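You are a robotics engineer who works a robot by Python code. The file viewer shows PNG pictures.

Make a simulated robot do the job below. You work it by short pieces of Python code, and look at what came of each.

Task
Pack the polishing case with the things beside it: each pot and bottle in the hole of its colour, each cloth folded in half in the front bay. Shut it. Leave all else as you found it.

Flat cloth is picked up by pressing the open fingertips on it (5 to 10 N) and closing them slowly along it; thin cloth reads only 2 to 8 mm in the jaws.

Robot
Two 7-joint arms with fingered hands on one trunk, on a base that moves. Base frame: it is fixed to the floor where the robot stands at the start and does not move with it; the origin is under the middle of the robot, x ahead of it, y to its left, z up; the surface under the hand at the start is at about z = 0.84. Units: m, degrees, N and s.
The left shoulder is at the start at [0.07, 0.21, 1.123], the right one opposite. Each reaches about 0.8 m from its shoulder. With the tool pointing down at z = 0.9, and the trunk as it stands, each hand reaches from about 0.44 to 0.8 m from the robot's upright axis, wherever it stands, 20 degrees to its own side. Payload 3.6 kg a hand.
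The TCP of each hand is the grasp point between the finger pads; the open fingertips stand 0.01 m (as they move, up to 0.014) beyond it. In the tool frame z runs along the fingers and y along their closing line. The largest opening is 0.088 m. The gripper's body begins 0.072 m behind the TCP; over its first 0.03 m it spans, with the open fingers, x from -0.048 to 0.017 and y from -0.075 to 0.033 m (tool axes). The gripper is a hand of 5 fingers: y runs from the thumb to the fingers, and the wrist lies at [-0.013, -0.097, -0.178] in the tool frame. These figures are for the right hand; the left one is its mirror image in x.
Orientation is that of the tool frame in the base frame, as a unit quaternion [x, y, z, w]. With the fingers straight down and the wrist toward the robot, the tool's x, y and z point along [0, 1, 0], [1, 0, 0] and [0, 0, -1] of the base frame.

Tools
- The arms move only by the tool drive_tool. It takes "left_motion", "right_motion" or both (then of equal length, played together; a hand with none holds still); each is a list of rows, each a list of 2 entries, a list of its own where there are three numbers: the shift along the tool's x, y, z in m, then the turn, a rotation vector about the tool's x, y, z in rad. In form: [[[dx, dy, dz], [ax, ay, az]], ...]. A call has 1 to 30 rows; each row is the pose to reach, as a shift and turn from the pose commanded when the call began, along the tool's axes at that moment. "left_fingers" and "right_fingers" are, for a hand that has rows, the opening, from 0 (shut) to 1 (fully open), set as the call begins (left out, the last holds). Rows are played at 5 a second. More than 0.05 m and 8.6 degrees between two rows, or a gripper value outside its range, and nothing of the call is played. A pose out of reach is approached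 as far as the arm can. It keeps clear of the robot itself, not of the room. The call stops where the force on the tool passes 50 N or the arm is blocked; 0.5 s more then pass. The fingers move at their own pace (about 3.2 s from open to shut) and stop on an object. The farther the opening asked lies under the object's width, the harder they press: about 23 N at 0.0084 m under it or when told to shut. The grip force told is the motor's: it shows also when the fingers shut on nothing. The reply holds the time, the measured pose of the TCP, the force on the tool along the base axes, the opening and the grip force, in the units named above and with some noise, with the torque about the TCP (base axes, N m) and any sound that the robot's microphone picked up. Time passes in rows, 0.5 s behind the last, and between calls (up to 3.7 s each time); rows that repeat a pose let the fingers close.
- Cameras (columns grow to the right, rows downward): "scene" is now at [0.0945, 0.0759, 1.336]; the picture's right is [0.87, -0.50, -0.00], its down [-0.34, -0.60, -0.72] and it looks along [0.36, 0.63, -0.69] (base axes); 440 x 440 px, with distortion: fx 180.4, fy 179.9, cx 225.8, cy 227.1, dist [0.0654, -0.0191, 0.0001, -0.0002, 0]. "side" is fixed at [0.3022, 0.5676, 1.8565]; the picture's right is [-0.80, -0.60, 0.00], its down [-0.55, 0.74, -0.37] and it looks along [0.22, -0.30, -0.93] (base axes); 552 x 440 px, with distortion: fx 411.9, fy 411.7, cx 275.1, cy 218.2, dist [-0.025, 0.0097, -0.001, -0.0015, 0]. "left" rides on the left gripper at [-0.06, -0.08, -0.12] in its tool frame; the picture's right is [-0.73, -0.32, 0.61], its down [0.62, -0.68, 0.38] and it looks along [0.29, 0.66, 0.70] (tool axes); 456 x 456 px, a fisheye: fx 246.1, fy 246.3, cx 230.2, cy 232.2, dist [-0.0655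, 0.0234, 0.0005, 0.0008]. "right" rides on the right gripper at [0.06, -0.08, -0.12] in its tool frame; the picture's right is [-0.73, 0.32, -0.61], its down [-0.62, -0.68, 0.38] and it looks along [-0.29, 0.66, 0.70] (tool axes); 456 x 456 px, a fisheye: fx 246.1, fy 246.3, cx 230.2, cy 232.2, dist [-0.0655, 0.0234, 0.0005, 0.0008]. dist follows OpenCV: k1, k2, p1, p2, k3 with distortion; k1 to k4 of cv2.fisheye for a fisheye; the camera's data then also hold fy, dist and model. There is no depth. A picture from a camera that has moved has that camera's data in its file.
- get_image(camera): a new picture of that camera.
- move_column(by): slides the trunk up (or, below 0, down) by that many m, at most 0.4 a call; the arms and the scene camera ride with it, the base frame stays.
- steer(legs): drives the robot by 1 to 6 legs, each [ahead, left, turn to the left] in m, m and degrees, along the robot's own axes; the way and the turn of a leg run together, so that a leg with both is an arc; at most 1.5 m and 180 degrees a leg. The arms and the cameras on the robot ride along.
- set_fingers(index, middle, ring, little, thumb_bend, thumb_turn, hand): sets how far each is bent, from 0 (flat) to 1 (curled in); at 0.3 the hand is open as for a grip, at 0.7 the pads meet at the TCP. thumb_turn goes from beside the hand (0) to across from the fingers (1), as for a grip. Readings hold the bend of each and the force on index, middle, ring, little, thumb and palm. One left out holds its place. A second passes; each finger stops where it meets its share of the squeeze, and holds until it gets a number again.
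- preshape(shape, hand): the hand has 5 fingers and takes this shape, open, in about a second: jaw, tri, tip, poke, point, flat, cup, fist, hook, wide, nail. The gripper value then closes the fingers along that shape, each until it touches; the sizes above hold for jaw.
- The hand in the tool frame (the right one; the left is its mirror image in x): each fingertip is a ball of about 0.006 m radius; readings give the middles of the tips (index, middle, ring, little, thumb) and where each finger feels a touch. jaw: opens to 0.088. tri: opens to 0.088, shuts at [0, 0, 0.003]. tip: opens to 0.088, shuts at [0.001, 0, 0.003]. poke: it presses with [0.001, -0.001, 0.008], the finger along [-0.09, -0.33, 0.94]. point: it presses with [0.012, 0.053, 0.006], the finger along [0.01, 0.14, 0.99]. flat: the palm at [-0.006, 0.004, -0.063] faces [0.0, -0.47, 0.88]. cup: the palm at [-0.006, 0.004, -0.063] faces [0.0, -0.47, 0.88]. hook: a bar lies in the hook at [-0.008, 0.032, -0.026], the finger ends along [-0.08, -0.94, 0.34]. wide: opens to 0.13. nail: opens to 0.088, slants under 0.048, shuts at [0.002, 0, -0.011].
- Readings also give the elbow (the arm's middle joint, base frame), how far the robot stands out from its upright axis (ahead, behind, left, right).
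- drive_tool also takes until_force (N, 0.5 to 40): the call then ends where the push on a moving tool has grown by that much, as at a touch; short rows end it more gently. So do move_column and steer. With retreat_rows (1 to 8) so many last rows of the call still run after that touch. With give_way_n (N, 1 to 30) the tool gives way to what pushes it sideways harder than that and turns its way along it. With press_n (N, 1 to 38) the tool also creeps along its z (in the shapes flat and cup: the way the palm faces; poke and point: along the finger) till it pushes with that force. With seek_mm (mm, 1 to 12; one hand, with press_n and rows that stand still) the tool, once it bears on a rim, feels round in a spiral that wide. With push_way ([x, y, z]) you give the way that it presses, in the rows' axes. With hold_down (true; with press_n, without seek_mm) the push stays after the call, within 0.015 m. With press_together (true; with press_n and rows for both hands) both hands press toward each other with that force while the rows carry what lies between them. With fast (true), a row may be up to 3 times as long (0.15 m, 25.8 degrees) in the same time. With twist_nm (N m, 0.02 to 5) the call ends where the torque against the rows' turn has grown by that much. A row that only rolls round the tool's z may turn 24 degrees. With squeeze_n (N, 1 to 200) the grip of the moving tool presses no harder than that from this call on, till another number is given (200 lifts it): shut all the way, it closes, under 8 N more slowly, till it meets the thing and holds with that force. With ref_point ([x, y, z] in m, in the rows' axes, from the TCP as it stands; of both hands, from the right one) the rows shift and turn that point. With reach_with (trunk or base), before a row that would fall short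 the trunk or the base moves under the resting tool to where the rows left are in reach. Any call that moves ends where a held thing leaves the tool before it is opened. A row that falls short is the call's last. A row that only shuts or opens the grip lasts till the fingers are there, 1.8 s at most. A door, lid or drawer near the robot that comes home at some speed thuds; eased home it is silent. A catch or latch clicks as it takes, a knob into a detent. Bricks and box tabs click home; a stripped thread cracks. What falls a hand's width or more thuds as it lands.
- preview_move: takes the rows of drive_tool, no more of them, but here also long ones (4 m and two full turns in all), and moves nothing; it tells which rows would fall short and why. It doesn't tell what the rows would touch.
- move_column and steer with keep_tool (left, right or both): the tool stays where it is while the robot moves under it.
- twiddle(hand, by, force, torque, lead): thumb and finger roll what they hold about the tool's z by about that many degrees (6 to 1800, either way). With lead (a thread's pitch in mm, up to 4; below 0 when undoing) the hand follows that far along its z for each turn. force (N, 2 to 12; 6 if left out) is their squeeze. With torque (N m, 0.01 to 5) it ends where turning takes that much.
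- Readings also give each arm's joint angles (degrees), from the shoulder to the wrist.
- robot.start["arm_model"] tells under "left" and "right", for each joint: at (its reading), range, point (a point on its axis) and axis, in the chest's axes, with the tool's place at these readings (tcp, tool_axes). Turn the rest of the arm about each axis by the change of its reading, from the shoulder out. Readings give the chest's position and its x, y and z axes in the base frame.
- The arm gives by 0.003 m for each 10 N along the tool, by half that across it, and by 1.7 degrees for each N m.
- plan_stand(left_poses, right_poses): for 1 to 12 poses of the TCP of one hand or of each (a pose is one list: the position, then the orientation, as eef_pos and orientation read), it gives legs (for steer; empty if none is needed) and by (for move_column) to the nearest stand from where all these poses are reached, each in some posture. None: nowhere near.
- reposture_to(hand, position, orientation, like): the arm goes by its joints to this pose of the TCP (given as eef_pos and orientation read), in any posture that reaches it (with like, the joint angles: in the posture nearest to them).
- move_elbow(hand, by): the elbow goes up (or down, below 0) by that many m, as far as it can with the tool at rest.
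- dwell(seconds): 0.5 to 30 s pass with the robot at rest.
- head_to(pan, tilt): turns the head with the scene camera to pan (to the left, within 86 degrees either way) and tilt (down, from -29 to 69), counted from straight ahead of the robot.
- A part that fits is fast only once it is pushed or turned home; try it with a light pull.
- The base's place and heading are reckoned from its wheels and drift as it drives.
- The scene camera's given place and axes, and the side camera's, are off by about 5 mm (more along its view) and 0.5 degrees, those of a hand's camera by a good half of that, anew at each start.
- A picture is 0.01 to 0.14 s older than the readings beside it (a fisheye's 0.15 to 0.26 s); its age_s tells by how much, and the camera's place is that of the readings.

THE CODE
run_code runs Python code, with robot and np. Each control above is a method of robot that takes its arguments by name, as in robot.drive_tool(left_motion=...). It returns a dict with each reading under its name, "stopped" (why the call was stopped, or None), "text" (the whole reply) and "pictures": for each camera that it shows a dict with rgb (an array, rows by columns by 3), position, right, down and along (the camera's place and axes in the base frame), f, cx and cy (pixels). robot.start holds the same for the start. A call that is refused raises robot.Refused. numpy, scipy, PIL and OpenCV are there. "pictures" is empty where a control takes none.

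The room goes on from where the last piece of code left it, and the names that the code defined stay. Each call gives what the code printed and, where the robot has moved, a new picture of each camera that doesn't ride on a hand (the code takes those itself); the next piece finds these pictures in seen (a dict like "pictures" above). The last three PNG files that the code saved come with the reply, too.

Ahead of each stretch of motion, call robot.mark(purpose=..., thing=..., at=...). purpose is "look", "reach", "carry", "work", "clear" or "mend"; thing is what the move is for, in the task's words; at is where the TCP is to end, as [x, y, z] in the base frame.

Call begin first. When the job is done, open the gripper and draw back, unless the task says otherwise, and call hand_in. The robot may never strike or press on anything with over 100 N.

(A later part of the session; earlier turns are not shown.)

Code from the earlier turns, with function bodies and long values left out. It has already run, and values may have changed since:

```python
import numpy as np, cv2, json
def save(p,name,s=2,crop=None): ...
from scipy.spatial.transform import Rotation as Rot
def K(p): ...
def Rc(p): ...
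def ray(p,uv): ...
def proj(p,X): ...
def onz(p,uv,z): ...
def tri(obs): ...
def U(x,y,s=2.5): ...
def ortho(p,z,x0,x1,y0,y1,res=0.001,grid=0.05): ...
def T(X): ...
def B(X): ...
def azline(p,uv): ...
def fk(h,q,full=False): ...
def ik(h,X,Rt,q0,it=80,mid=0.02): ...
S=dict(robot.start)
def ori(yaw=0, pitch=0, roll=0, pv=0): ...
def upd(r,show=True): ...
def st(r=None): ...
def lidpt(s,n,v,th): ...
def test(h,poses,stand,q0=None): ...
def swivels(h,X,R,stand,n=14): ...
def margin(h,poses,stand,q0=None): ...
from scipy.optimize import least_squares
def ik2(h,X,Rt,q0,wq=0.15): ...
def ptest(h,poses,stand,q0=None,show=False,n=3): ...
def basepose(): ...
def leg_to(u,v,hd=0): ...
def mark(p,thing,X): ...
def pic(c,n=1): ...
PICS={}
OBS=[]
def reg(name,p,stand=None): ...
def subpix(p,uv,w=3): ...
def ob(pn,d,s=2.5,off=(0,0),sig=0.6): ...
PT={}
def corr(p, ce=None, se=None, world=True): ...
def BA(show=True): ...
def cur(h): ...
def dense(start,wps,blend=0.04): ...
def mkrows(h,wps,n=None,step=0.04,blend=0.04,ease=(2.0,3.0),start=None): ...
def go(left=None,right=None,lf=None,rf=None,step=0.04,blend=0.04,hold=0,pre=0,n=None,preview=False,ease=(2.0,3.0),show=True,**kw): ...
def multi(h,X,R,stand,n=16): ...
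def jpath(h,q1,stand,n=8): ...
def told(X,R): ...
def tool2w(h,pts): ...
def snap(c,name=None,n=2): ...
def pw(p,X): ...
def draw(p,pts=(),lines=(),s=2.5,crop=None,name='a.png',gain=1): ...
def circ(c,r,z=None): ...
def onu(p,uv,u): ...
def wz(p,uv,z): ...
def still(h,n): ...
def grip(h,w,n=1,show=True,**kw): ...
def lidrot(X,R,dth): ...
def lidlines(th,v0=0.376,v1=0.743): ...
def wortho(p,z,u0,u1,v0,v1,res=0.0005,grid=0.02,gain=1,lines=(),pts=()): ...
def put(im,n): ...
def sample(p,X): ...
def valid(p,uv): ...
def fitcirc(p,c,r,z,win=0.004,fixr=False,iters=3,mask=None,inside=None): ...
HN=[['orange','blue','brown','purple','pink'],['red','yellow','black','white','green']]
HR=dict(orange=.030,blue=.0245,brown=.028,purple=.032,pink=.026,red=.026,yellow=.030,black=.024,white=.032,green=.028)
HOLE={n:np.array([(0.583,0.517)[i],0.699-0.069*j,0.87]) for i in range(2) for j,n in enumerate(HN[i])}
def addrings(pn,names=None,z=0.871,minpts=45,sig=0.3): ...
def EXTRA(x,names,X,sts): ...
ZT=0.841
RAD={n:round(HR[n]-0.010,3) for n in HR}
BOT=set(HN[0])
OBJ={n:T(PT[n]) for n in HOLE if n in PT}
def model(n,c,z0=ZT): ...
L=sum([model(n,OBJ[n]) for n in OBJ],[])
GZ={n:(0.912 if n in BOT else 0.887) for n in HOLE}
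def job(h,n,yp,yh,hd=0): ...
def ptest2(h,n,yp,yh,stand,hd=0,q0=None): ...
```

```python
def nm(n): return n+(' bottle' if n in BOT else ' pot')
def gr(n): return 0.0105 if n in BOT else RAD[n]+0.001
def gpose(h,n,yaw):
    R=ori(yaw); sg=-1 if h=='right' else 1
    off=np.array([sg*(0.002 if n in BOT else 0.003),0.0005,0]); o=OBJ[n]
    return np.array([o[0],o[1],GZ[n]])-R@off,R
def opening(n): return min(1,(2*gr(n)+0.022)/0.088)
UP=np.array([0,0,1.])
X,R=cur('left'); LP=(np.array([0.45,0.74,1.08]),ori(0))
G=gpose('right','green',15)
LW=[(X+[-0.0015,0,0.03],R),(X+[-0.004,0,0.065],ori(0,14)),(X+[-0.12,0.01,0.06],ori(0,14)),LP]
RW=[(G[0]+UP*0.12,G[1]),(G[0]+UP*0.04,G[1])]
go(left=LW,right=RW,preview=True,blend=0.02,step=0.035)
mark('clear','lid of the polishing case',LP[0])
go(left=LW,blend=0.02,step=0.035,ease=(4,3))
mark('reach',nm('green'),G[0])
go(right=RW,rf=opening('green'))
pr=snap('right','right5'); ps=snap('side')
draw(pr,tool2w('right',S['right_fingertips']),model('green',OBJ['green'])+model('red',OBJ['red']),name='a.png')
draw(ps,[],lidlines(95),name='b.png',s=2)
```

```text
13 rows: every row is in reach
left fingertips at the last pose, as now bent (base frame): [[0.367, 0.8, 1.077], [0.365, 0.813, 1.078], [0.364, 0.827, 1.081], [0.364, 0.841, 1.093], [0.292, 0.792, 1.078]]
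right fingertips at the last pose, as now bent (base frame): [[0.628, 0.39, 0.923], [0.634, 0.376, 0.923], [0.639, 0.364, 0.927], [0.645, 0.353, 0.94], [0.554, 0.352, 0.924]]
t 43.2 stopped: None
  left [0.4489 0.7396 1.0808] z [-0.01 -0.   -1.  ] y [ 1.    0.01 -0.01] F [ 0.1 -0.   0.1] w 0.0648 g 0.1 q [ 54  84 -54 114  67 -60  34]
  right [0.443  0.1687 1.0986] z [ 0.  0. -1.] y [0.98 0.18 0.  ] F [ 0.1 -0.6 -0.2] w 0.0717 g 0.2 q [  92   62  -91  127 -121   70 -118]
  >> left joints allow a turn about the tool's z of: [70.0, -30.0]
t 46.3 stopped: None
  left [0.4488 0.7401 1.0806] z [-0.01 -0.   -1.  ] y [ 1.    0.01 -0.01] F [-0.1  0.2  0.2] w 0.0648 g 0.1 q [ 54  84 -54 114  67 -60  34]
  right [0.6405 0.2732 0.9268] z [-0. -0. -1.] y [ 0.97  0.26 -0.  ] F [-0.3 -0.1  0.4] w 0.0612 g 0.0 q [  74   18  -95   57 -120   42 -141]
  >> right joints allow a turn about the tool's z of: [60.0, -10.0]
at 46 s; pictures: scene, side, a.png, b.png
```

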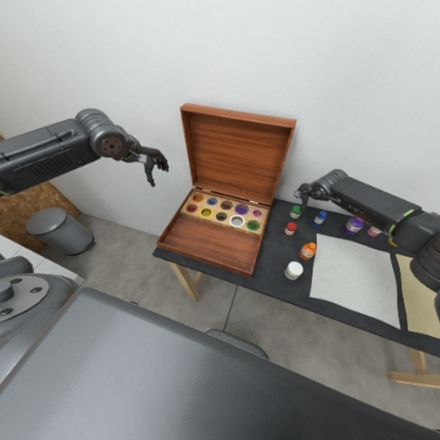

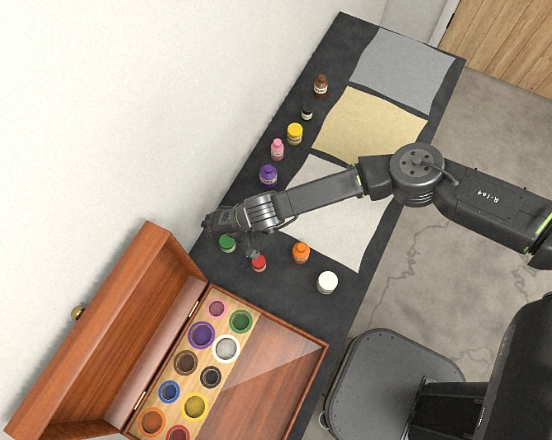

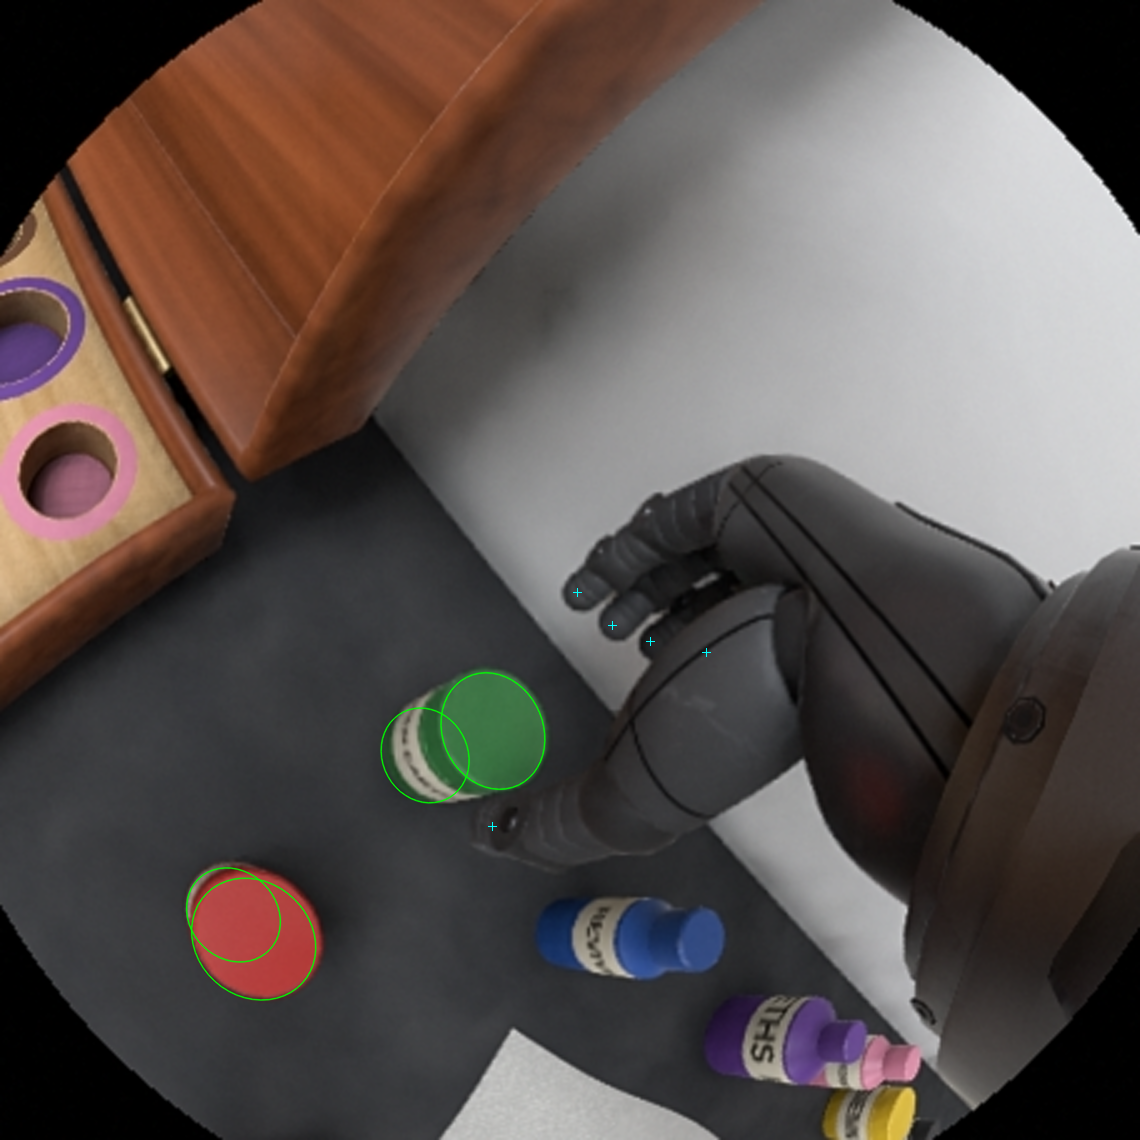

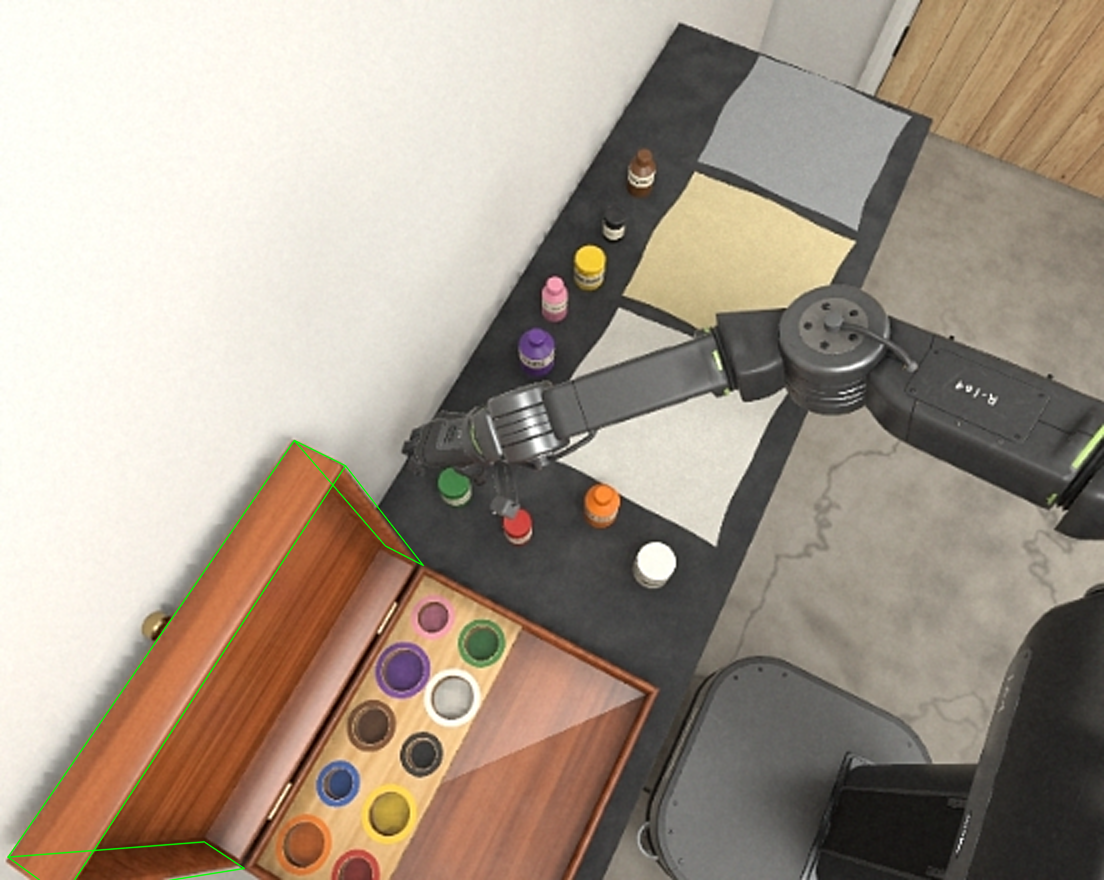

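```python
HELD={}
def take(h,n,sq=10):
    grip(h,0,squeeze_n=sq,show=False)
    X,R=cur(h); tips=np.array(S[h+'_fingertips']); F=np.array(S[h+'_finger forces'])
    use=[i for i in (0,1,2,4) if F[i]>0.7]
    P=tips[use,:2]; rr=gr(n)+0.006
    c=least_squares(lambda c:np.r_[np.linalg.norm(P-c[:2],axis=1)-c[2],(c[2]-rr)*0.2],[0,0,rr]).x
    pred=R.T@(np.r_[OBJ[n][:2],ZT]-X)
    HELD[h]=dict(n=n,b=np.array([c[0],c[1],pred[2]]),pred=pred,R=R)
    print(n,'w',S[h+'_gripper_width'],'F',F,'wristF',T(S[h+'_wrist_force']).round(1),'\n tips',tips.tolist(),'\n centre from tips',c,'from map',pred)
    return S[h+'_gripper_width']>0.008
ZR=0.869
def hpose(h,yaw,zb,H=None):
    d=HELD[h]; R=ori(yaw); H=HOLE[d['n']] if H is None else H
    return np.array([H[0],H[1],zb])-R@d['b'],R
def heldlines(h):
    d=HELD[h]; X,R=cur(h); b=X+R@d['b']; return model(d['n'],b,b[2])[:2],b
def hoverpic(h,name=None):
    n=HELD[h]['n']; p=snap(h,name,3); L,b=heldlines(h); H=HOLE[n]
    uv=pw(p,b); c=(int(uv[0]-65),int(uv[1]-70),int(uv[0]+75),int(uv[1]+60))
    a=draw(p,[],L+[circ(H,HR[n],ZR),circ(H,RAD[n]+0.002,ZR)],s=6,crop=c,name=None,gain=1.3); b_=draw(p,s=6,crop=c,name=None,gain=1.3)
    put(np.hstack([a,b_]),'a.png')
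    for m in HOLE:
        f=fitcirc(p,HOLE[m],HR[m],ZR,fixr=True)
        if f and f[2]>=25: print(' ring',m,((f[0]-HOLE[m][:2])*1000).round(1),f[2])
    print(' base now',b,'hole',H); return p
go(right=[G],step=0.025,show=False)
if take('right','green'):
    X,R=cur('right'); Hh=hpose('right',30,ZR+0.008)
    mark('carry',nm('green'),hpose('right',30,0.847)[0])
    go(right=[(X+UP*0.07,R),([0.545,0.335,X[2]+0.075],ori(24)),(Hh[0]+UP*0.04,Hh[1]),Hh],step=0.035,blend=0.03)
    p=hoverpic('right','right6'); draw(p,name='b.png',s=2)
```

```text
green w 0.0294 F [4.  3.6 0.1 0.  7.6 0.1] wristF [ 0.2 -0.3 -0.3] 
 tips [[0.0049, 0.0203, 0.0033], [-0.0095, 0.0216, 0.0041], [-0.0224, 0.0145, -0.0001], [-0.0363, 0.0163, -0.0099], [-0.0003, -0.024, 0.0032]] 
 centre from tips [-0.0043 -0.0011  0.0233] from map [-0.0022  0.0005  0.0464]
t 52.4 stopped: None
  left [0.4487 0.7401 1.0806] z [-0.01 -0.   -1.  ] y [ 1.    0.01 -0.01] F [0.3 0.2 0.5] w 0.0648 g 0.1 q [ 54  84 -54 114  67 -60  34]
  right [0.5178 0.4267 0.9241] z [-0.  0. -1.] y [ 0.87  0.5  -0.  ] F [ 0.3 -0.7 -0.7] w 0.0294 g 9.8 q [  74   12  -98   79 -135   50 -124]
  >> right joints allow a turn about the tool's z of: [80.0, -20.0]
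 ring orange [-0.1 -2.2] 48
 ring blue [-1.8 -1. ] 31
 ring brown [-0.  -0.7] 45
 ring purple [-0.   0.1] 48
 ring red [ 0.5 -2.2] 54
 ring yellow [-0.1 -0.9] 48
 ring black [ 0.1 -1.2] 55
 ring white [-0.1 -0.3] 67
 ring green [ 0.6 -0. ] 43
 base now [0.5188 0.4226 0.8777] hole [0.5188 0.4221 0.8678]
at 52 s; pictures: scene, side, a.png, b.png
```

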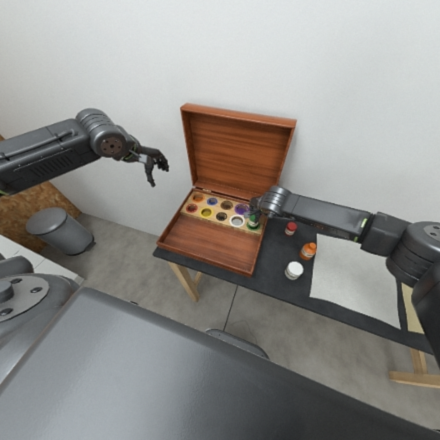

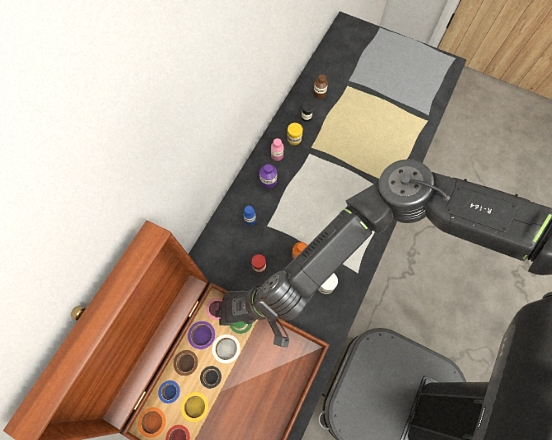

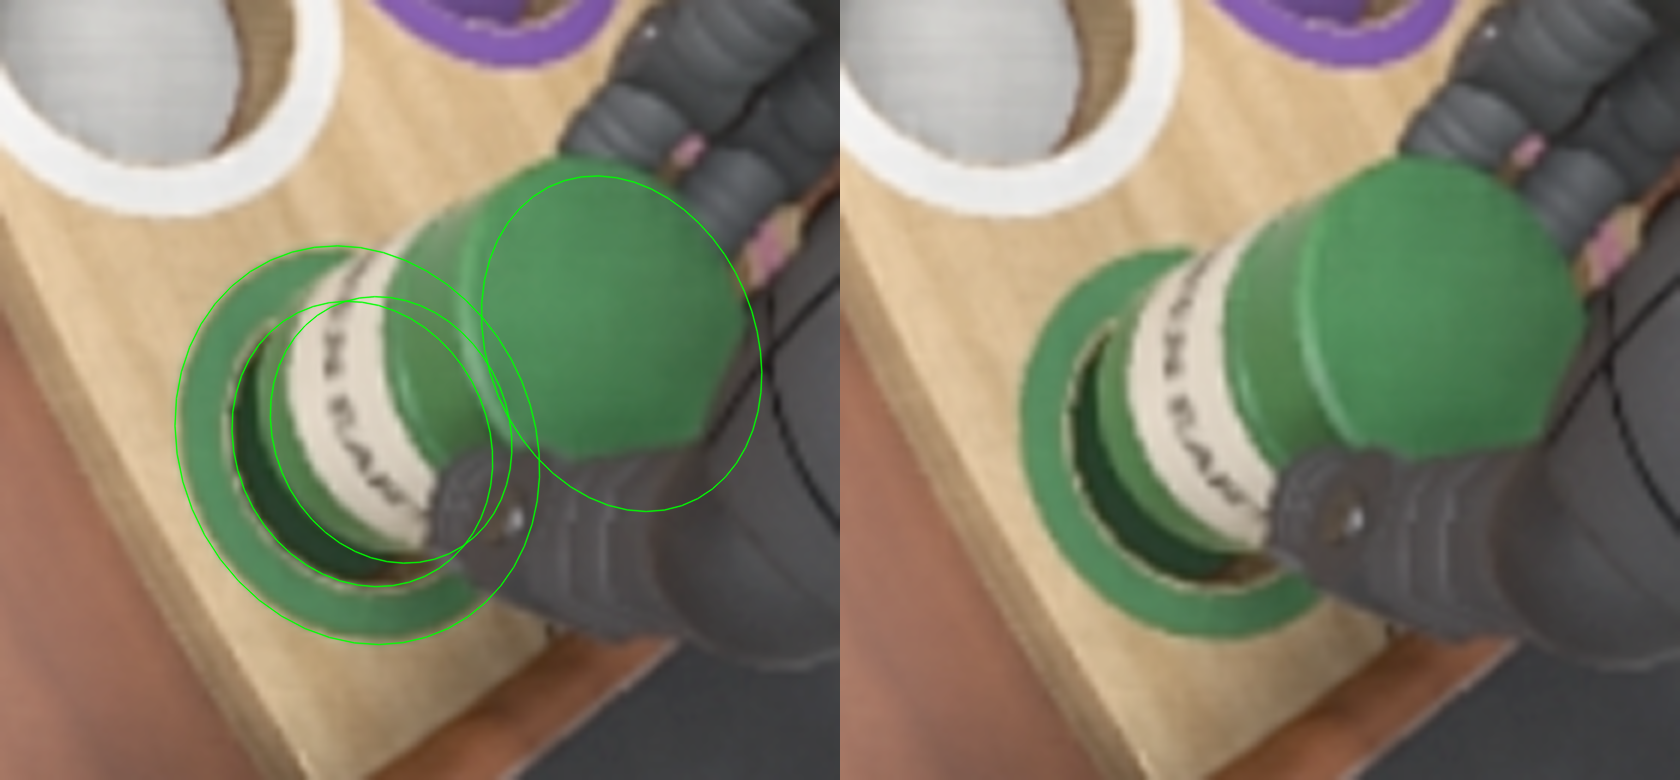

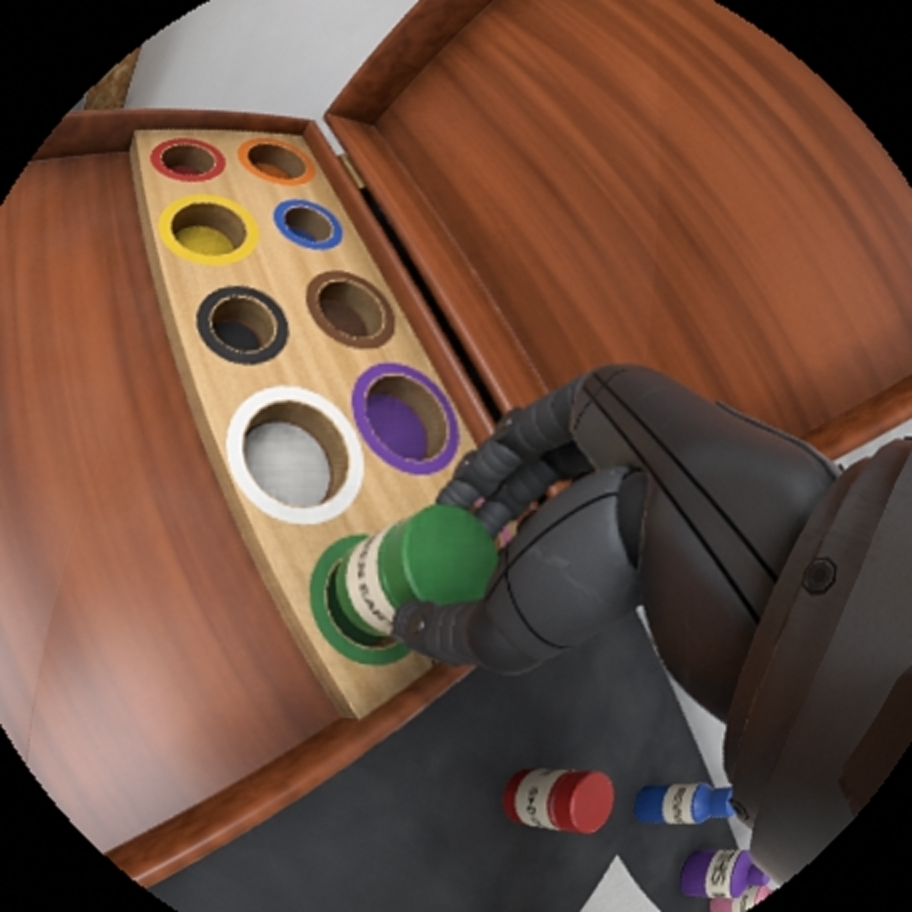

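```python
def fitbase(h,p,half=65,win=0.0025):
    d=HELD[h]; n=d['n']; X,R=cur(h); b=X+R@d['b']; cam=T(corr(p)['position']); a0=np.arctan2(*(cam-b)[[1,0]])
    m=lambda t: abs((t-a0+np.pi)%(2*np.pi)-np.pi)<np.radians(half)
    f=fitcirc(p,b,RAD[n],b[2],win=win,fixr=True,mask=m)
    if f is None: print('no fit'); return None
    print(' base fit shift mm',((f[0]-b[:2])*1000).round(1),f[2],round(f[3],2)); return np.r_[f[0],b[2]]
def showheld(h,p,b,H=None):
    n=HELD[h]['n']; H=HOLE[n] if H is None else H; uv=pw(p,b); c=(int(uv[0]-65),int(uv[1]-70),int(uv[0]+75),int(uv[1]+60))
    a=draw(p,[],model(n,b,b[2])[:2]+[circ(H,HR[n],ZR)],s=6,crop=c,name=None,gain=1.3); put(np.hstack([a,draw(p,s=6,crop=c,name=None,gain=1.3)]),'a.png')
HELD['right']['b']=HELD['right']['pred'].copy()
b=fitbase('right',p); showheld('right',p,b); print(b)
```

```text
base fit shift mm [-0.9 -0.2] 22 0.11
[0.5182 0.4251 0.8777]
at 52 s; pictures: a.png
```

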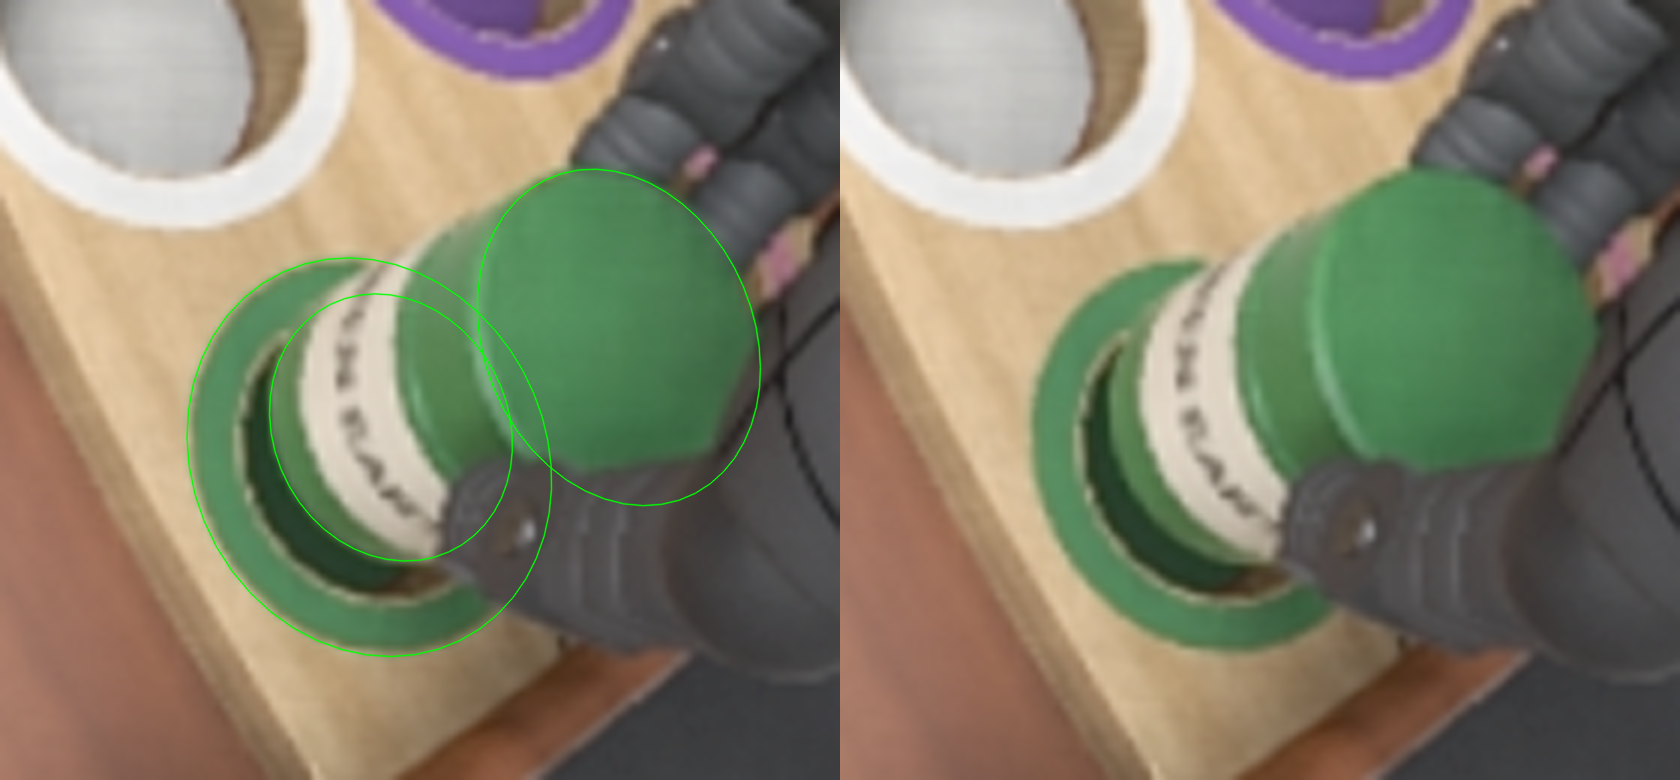

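```python
def insert(h,b,H=None,zb=0.8435,uf=4):
    n=HELD[h]['n']; H=HOLE[n] if H is None else H; X,R=cur(h); HELD[h]['b']=R.T@(b-X); d=np.array([H[0]-b[0],H[1]-b[1],0])
    W=[(X+d-UP*0.002,R),(X+d+UP*(zb-b[2]),R)]
    go(**{h:W},step=0.005,blend=0.001,until_force=uf,ease=(1,1),show=False)
    X2,R2=cur(h); b2=X2+R2@HELD[h]['b']; print(' base at',b2,'F',T(S[h+'_wrist_force']).round(1),S['stopped'],[l for l in S['text'].split('\n') if 'sound' in l or 'heard' in l])
    return b2[2]<0.853
ok=insert('right',b,HOLE['green']+[0.0004,0,0])
p=snap('right'); draw(p,name='a.png',s=2)
```

```text
base at [0.5199 0.4222 0.8483] F [-0.6 -0.7  0.4] stopped in row 9 (right hand): the force on the tool changed by as much as was asked; the commanded pose now lies on the row's line, as far along as the tool got []
at 55 s; pictures: scene, side, a.png
```

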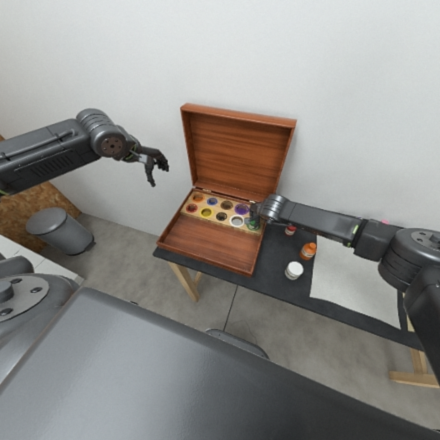

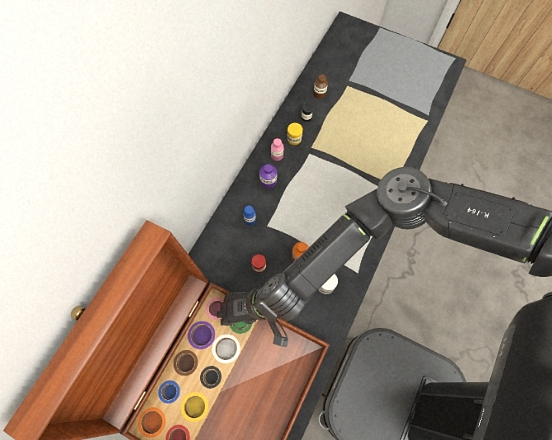

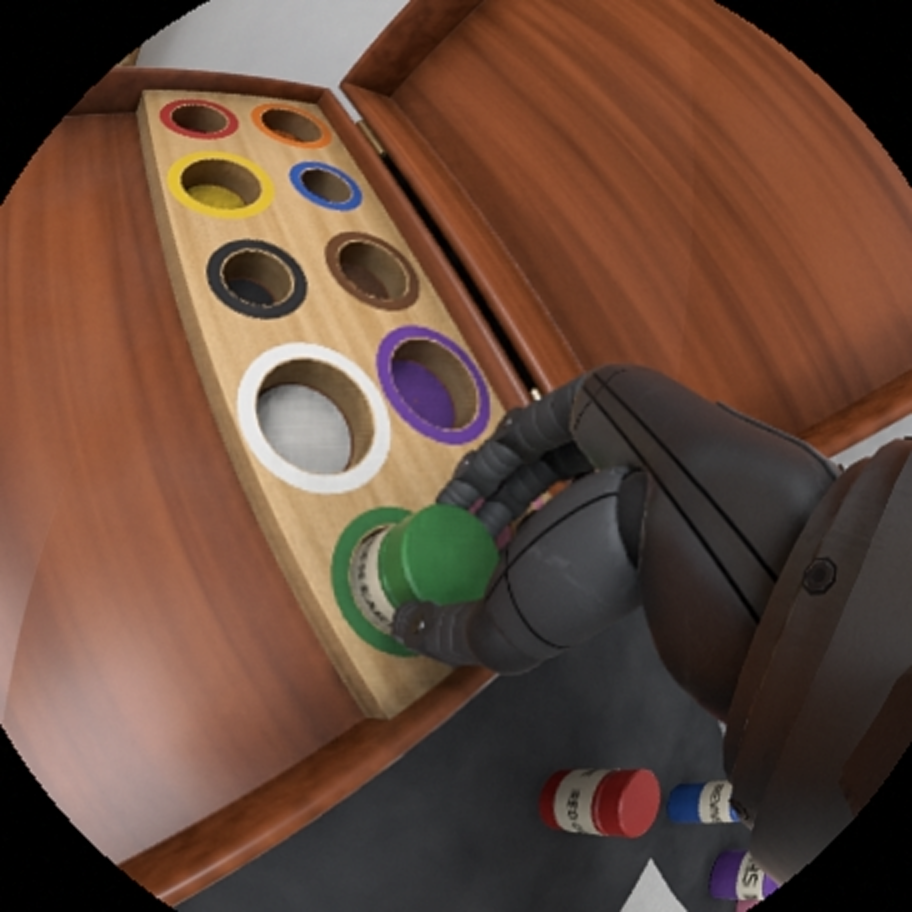

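```python
def release(h,n,extra=0.014):
    grip(h,min(1,(2*gr(n)+extra)/0.088),show=False); HELD.pop(h,None); OBJ[n]=HOLE[n].copy()
def fittop(p,n,z=None,win=0.003):
    z=(0.9155 if n in BOT else 0.891) if z is None else z
    f=fitcirc(p,OBJ[n],gr(n),z,win=win,fixr=True)
    if f: print(' top fit',n,((f[0]-OBJ[n][:2])*1000).round(1),f[2],round(f[3],2)); return np.r_[f[0],z]
def showobj(p,n,c,name='a.png'):
    uv=pw(p,np.r_[c[:2],0.88]); cr=(int(uv[0]-65),int(uv[1]-60),int(uv[0]+75),int(uv[1]+60))
    L=model(n,c)[:2] if n in BOT else model(n,c)[:1]
    a=draw(p,[],L+[circ(c,gr(n),c[2])],s=6,crop=cr,name=None,gain=1.4); put(np.hstack([a,draw(p,s=6,crop=cr,name=None,gain=1.4)]),name)
X,R=cur('right'); mark('clear',nm('green'),X+UP*0.06); release('right','green')
G=gpose('right','pink',-15); mark('reach',nm('pink'),G[0])
go(right=[(X+UP*0.08,R),([0.54,0.27,0.99],ori(15)),(G[0]+UP*0.08,G[1]),(G[0]+UP*0.03,G[1])],rf=opening('pink'),blend=0.045)
p=snap('right','right7',3); c=fittop(p,'pink'); showobj(p,'pink',c); draw(p,name='b.png')
```

```text
t 60.6 stopped: None
  left [0.4488 0.7394 1.0809] z [-0.01  0.   -1.  ] y [ 1.    0.01 -0.01] F [0.3 0.1 0.5] w 0.0648 g 0.1 q [ 54  84 -54 114  68 -60  34]
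  right [ 0.654  -0.025   0.9423] z [ 0.   -0.01 -1.  ] y [ 0.97 -0.26  0.  ] F [-0.1 -0.5  0.2] w 0.0429 g 0.0 q [  75   40  -92   49 -115   41 -141]
  >> right joints allow a turn about the tool's z of: [50.0, -10.0]
 top fit pink [ 0.9 -0.6] 53 0.38
at 61 s; pictures: scene, side, a.png, b.png
```

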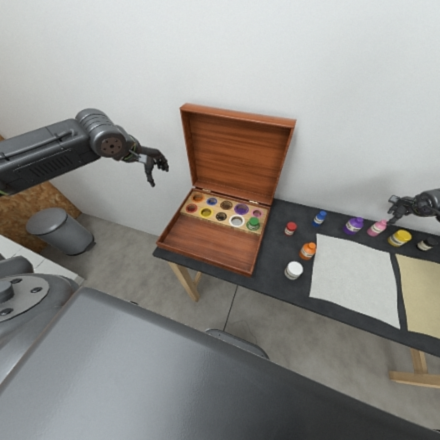

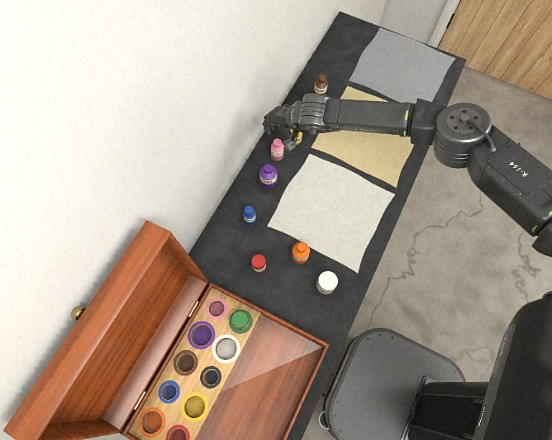

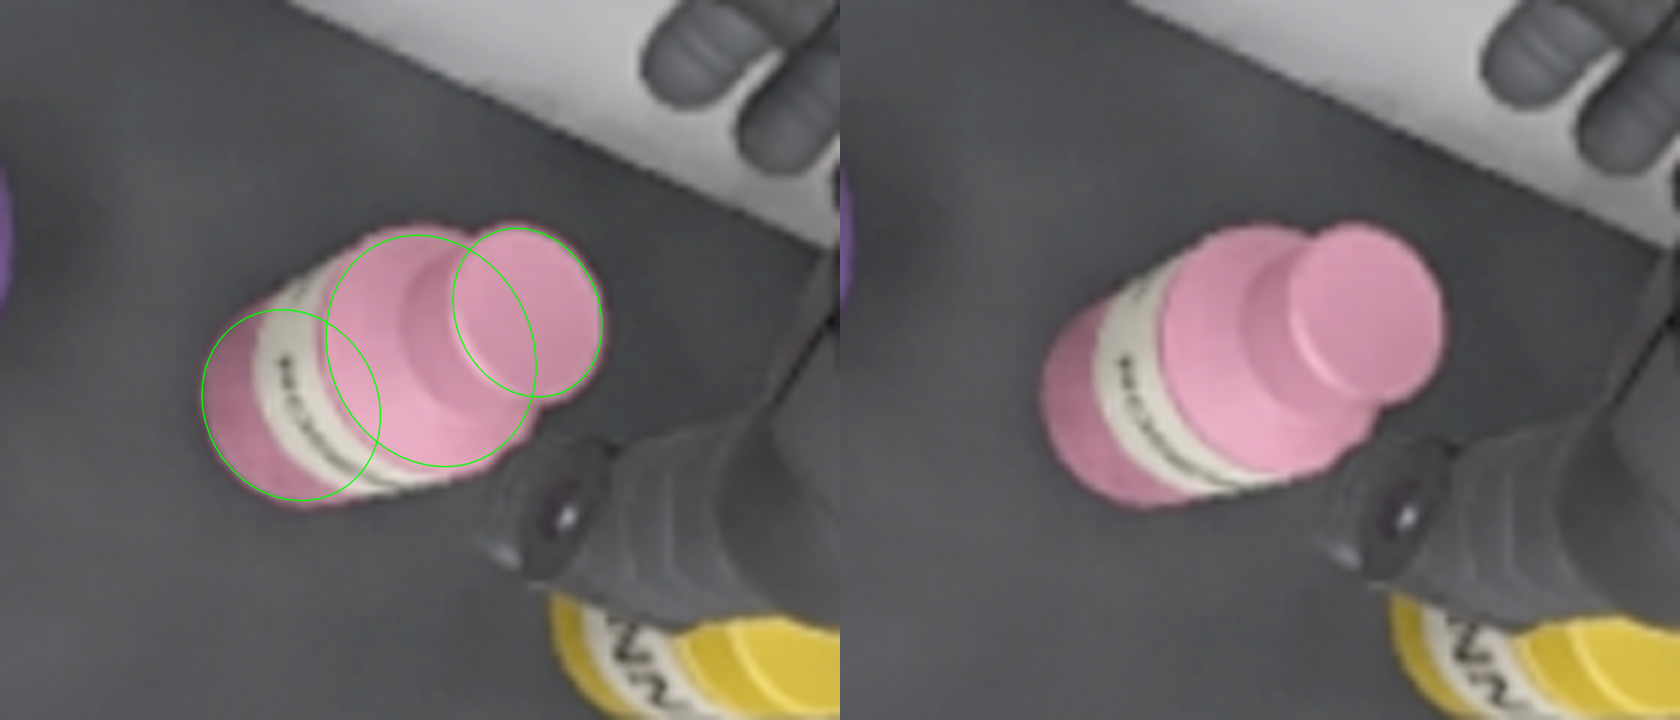

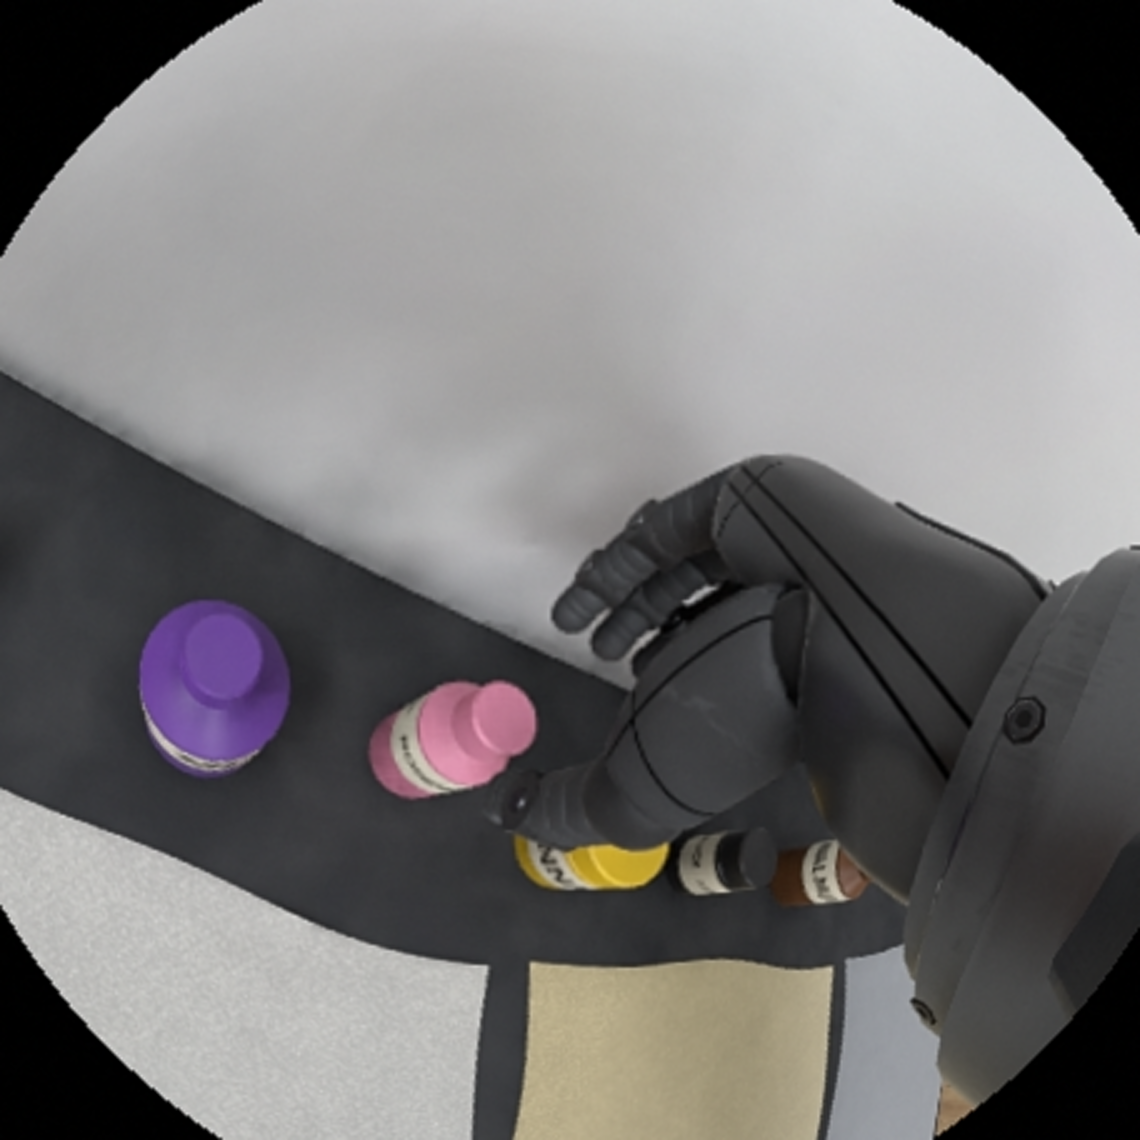

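```python
def take(h,n,sq=10):
    grip(h,0,squeeze_n=sq,show=False)
    X,R=cur(h); pred=R.T@(np.r_[OBJ[n][:2],ZT]-X); HELD[h]=dict(n=n,b=pred.copy())
    print(n,'w',S[h+'_gripper_width'],'F',S[h+'_finger forces'],'wristF',T(S[h+'_wrist_force']).round(1),'in hand',pred)
    return S[h+'_gripper_width']>0.008
def carry(h,yaw,via=(),zc=0.938,step=0.04):
    n=HELD[h]['n']; X,R=cur(h); dz=zc-ZT; Hh=hpose(h,yaw,ZR+0.008); z=X[2]+dz
    mark('carry',nm(n),hpose(h,yaw,0.848)[0])
    W=[(X+UP*dz,R)]+[([a,b,z],ori(y)) for a,b,y in via]+[(np.r_[Hh[0][:2],z-0.005],Hh[1]),Hh]
    go(**{h:W},step=step,blend=0.025,show=False,ease=(2.5,4))
    print(S['stopped'],cur(h)[0],S[h+'_joint angles'],S[h+'_gripper_width'])
def aim(h,name=None):
    n=HELD[h]['n']; p=snap(h,name,3); ds=[]
    for m in HOLE:
        if np.linalg.norm(HOLE[m]-HOLE[n])<0.1 and (m==n or not np.allclose(OBJ[m][:2],HOLE[m][:2])):
            f=fitcirc(p,HOLE[m],HR[m],ZR,fixr=True)
            if f and f[2]>=22: print(' ring',m,((f[0]-HOLE[m][:2])*1000).round(1),f[2]); ds.append(f[0]-HOLE[m][:2])
    H=HOLE[n]+(np.r_[np.median(ds,0),0] if ds else 0)
    b=fitbase(h,p)
    if b is None: b=heldlines(h)[1]
    showheld(h,p,b,H); print(' base',b,'hole',H); return p,b,H
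OBJ['pink']=c; G=gpose('right','pink',-15)
go(right=[G],step=0.02,show=False)
if take('right','pink'):
    carry('right',28,via=[(0.545,0.30,18),(0.55,0.41,28)])
    p,b,H=aim('right','right8'); draw(p,name='b.png',s=2)
```

```text
pink w 0.0105 F [5.5, 3.8, 0.0, 0.0, 8.4, 0.1] wristF [ 0.9  0.1 -0.5] in hand [-0.0028  0.0012  0.0706]
None [0.5821 0.4233 0.9485] [76.4, 5.9, -96.1, 62.3, -123.3, 46.6, -137.7] 0.0096
 ring purple [ 0.4 -1.1] 60
 ring pink [-0.3 -1.1] 51
 ring white [ 0.1 -1.2] 68
 base fit shift mm [-1.3 -3. ] 23 0.1
 base [0.5831 0.4186 0.8779] hole [0.5854 0.4213 0.8678]
at 69 s; pictures: scene, side, a.png, b.png
```

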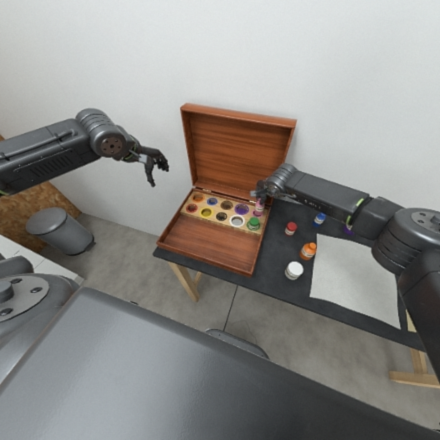

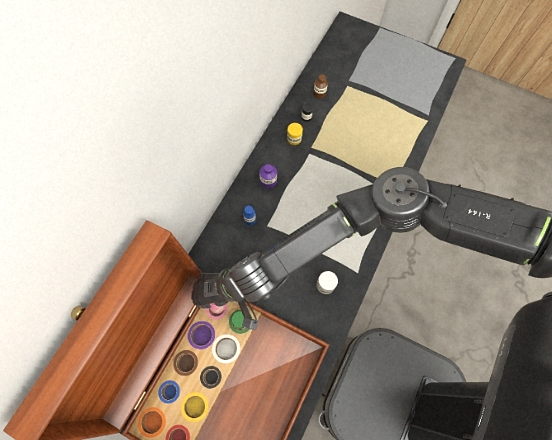

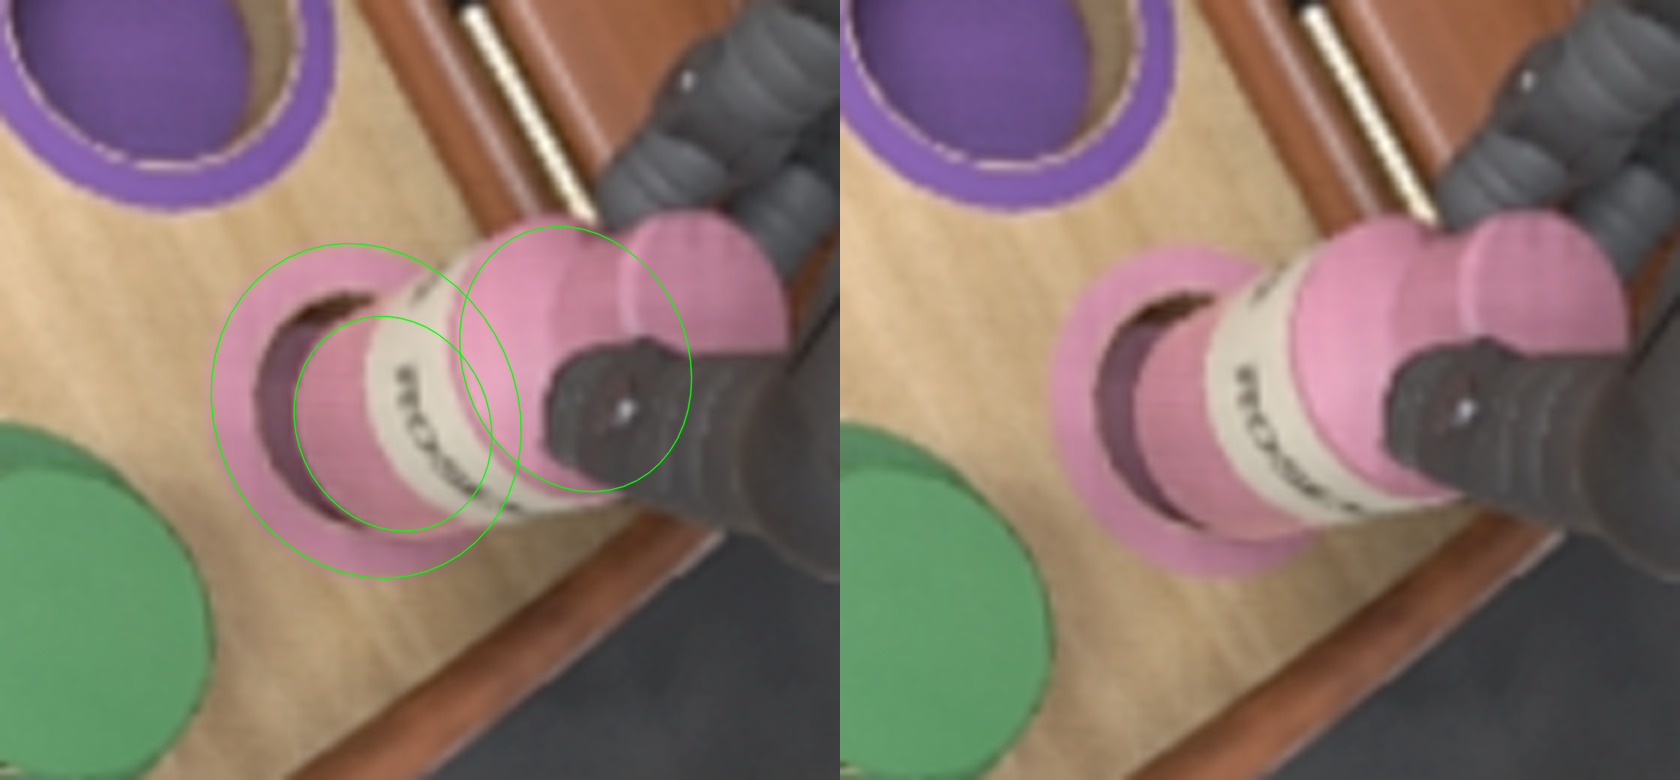

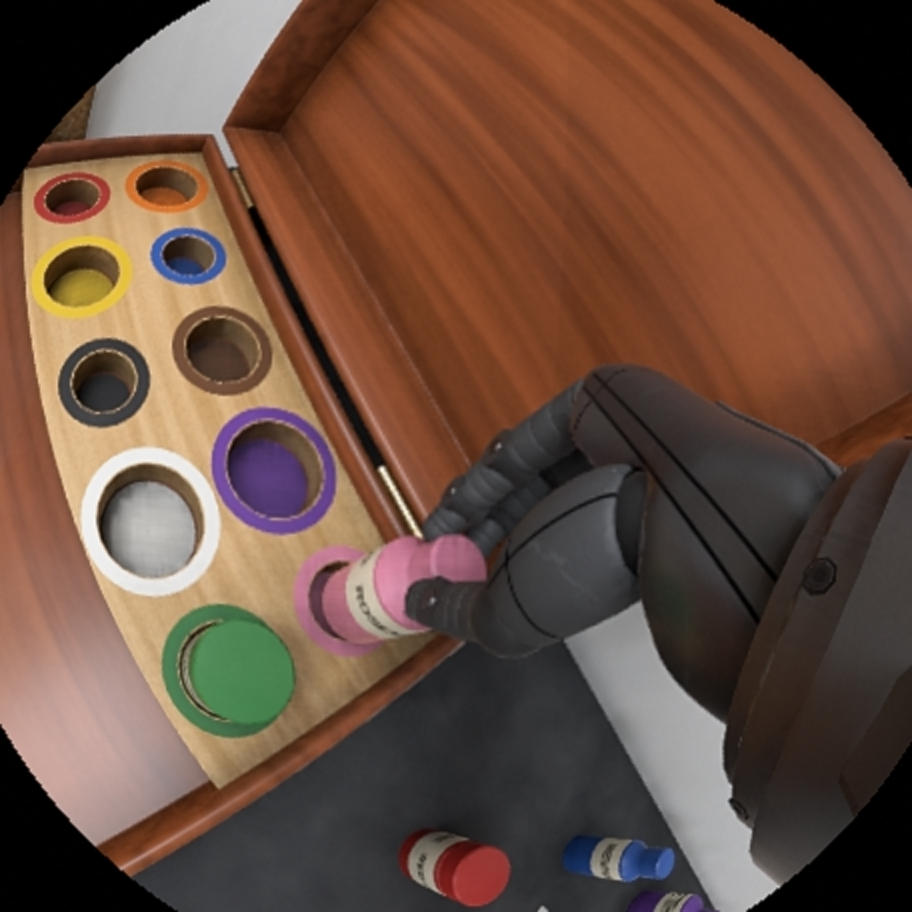

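```python
def insert(h,b,H=None,zb=0.8435,uf=4,top=None):
    d=HELD[h]; n=d['n']; H=HOLE[n] if H is None else H; X,R=cur(h)
    t=X+R@np.r_[d['b'][:2],0.003] if top is None else top; ax=(b-t)/np.linalg.norm(b-t); rv=np.cross(ax,-UP)
    if n not in BOT: rv*=0.5
    R2=Rot.from_rotvec(rv).as_matrix()@R; d['b']=R.T@(b-X); print(' tilt',np.degrees(np.linalg.norm(rv)).round(1))
    W=[(np.array([H[0],H[1],z])-R2@d['b'],R2) for z in(b[2]-0.002,zb)]
    go(**{h:W},step=0.0055,blend=0.001,until_force=uf,ease=(1,1),show=False)
    X2,R2=cur(h); b2=X2+R2@d['b']; print(' base at',b2,'F',T(S[h+'_wrist_force']).round(1),(S['stopped'] or '')[:30],[l for l in S['text'].split('\n') if 'sound' in l or 'heard' in l])
    return b2[2]<0.853
ok=insert('right',b+[-0.0002,-0.0007,0],H)
p=snap('right'); draw(p,name='a.png',s=2)
```

```text
tilt 3.3
 base at [0.5851 0.4218 0.8487] F [0.9 0.2 1.5] stopped in row 11 (right hand) []
at 72 s; pictures: scene, side, a.png
```

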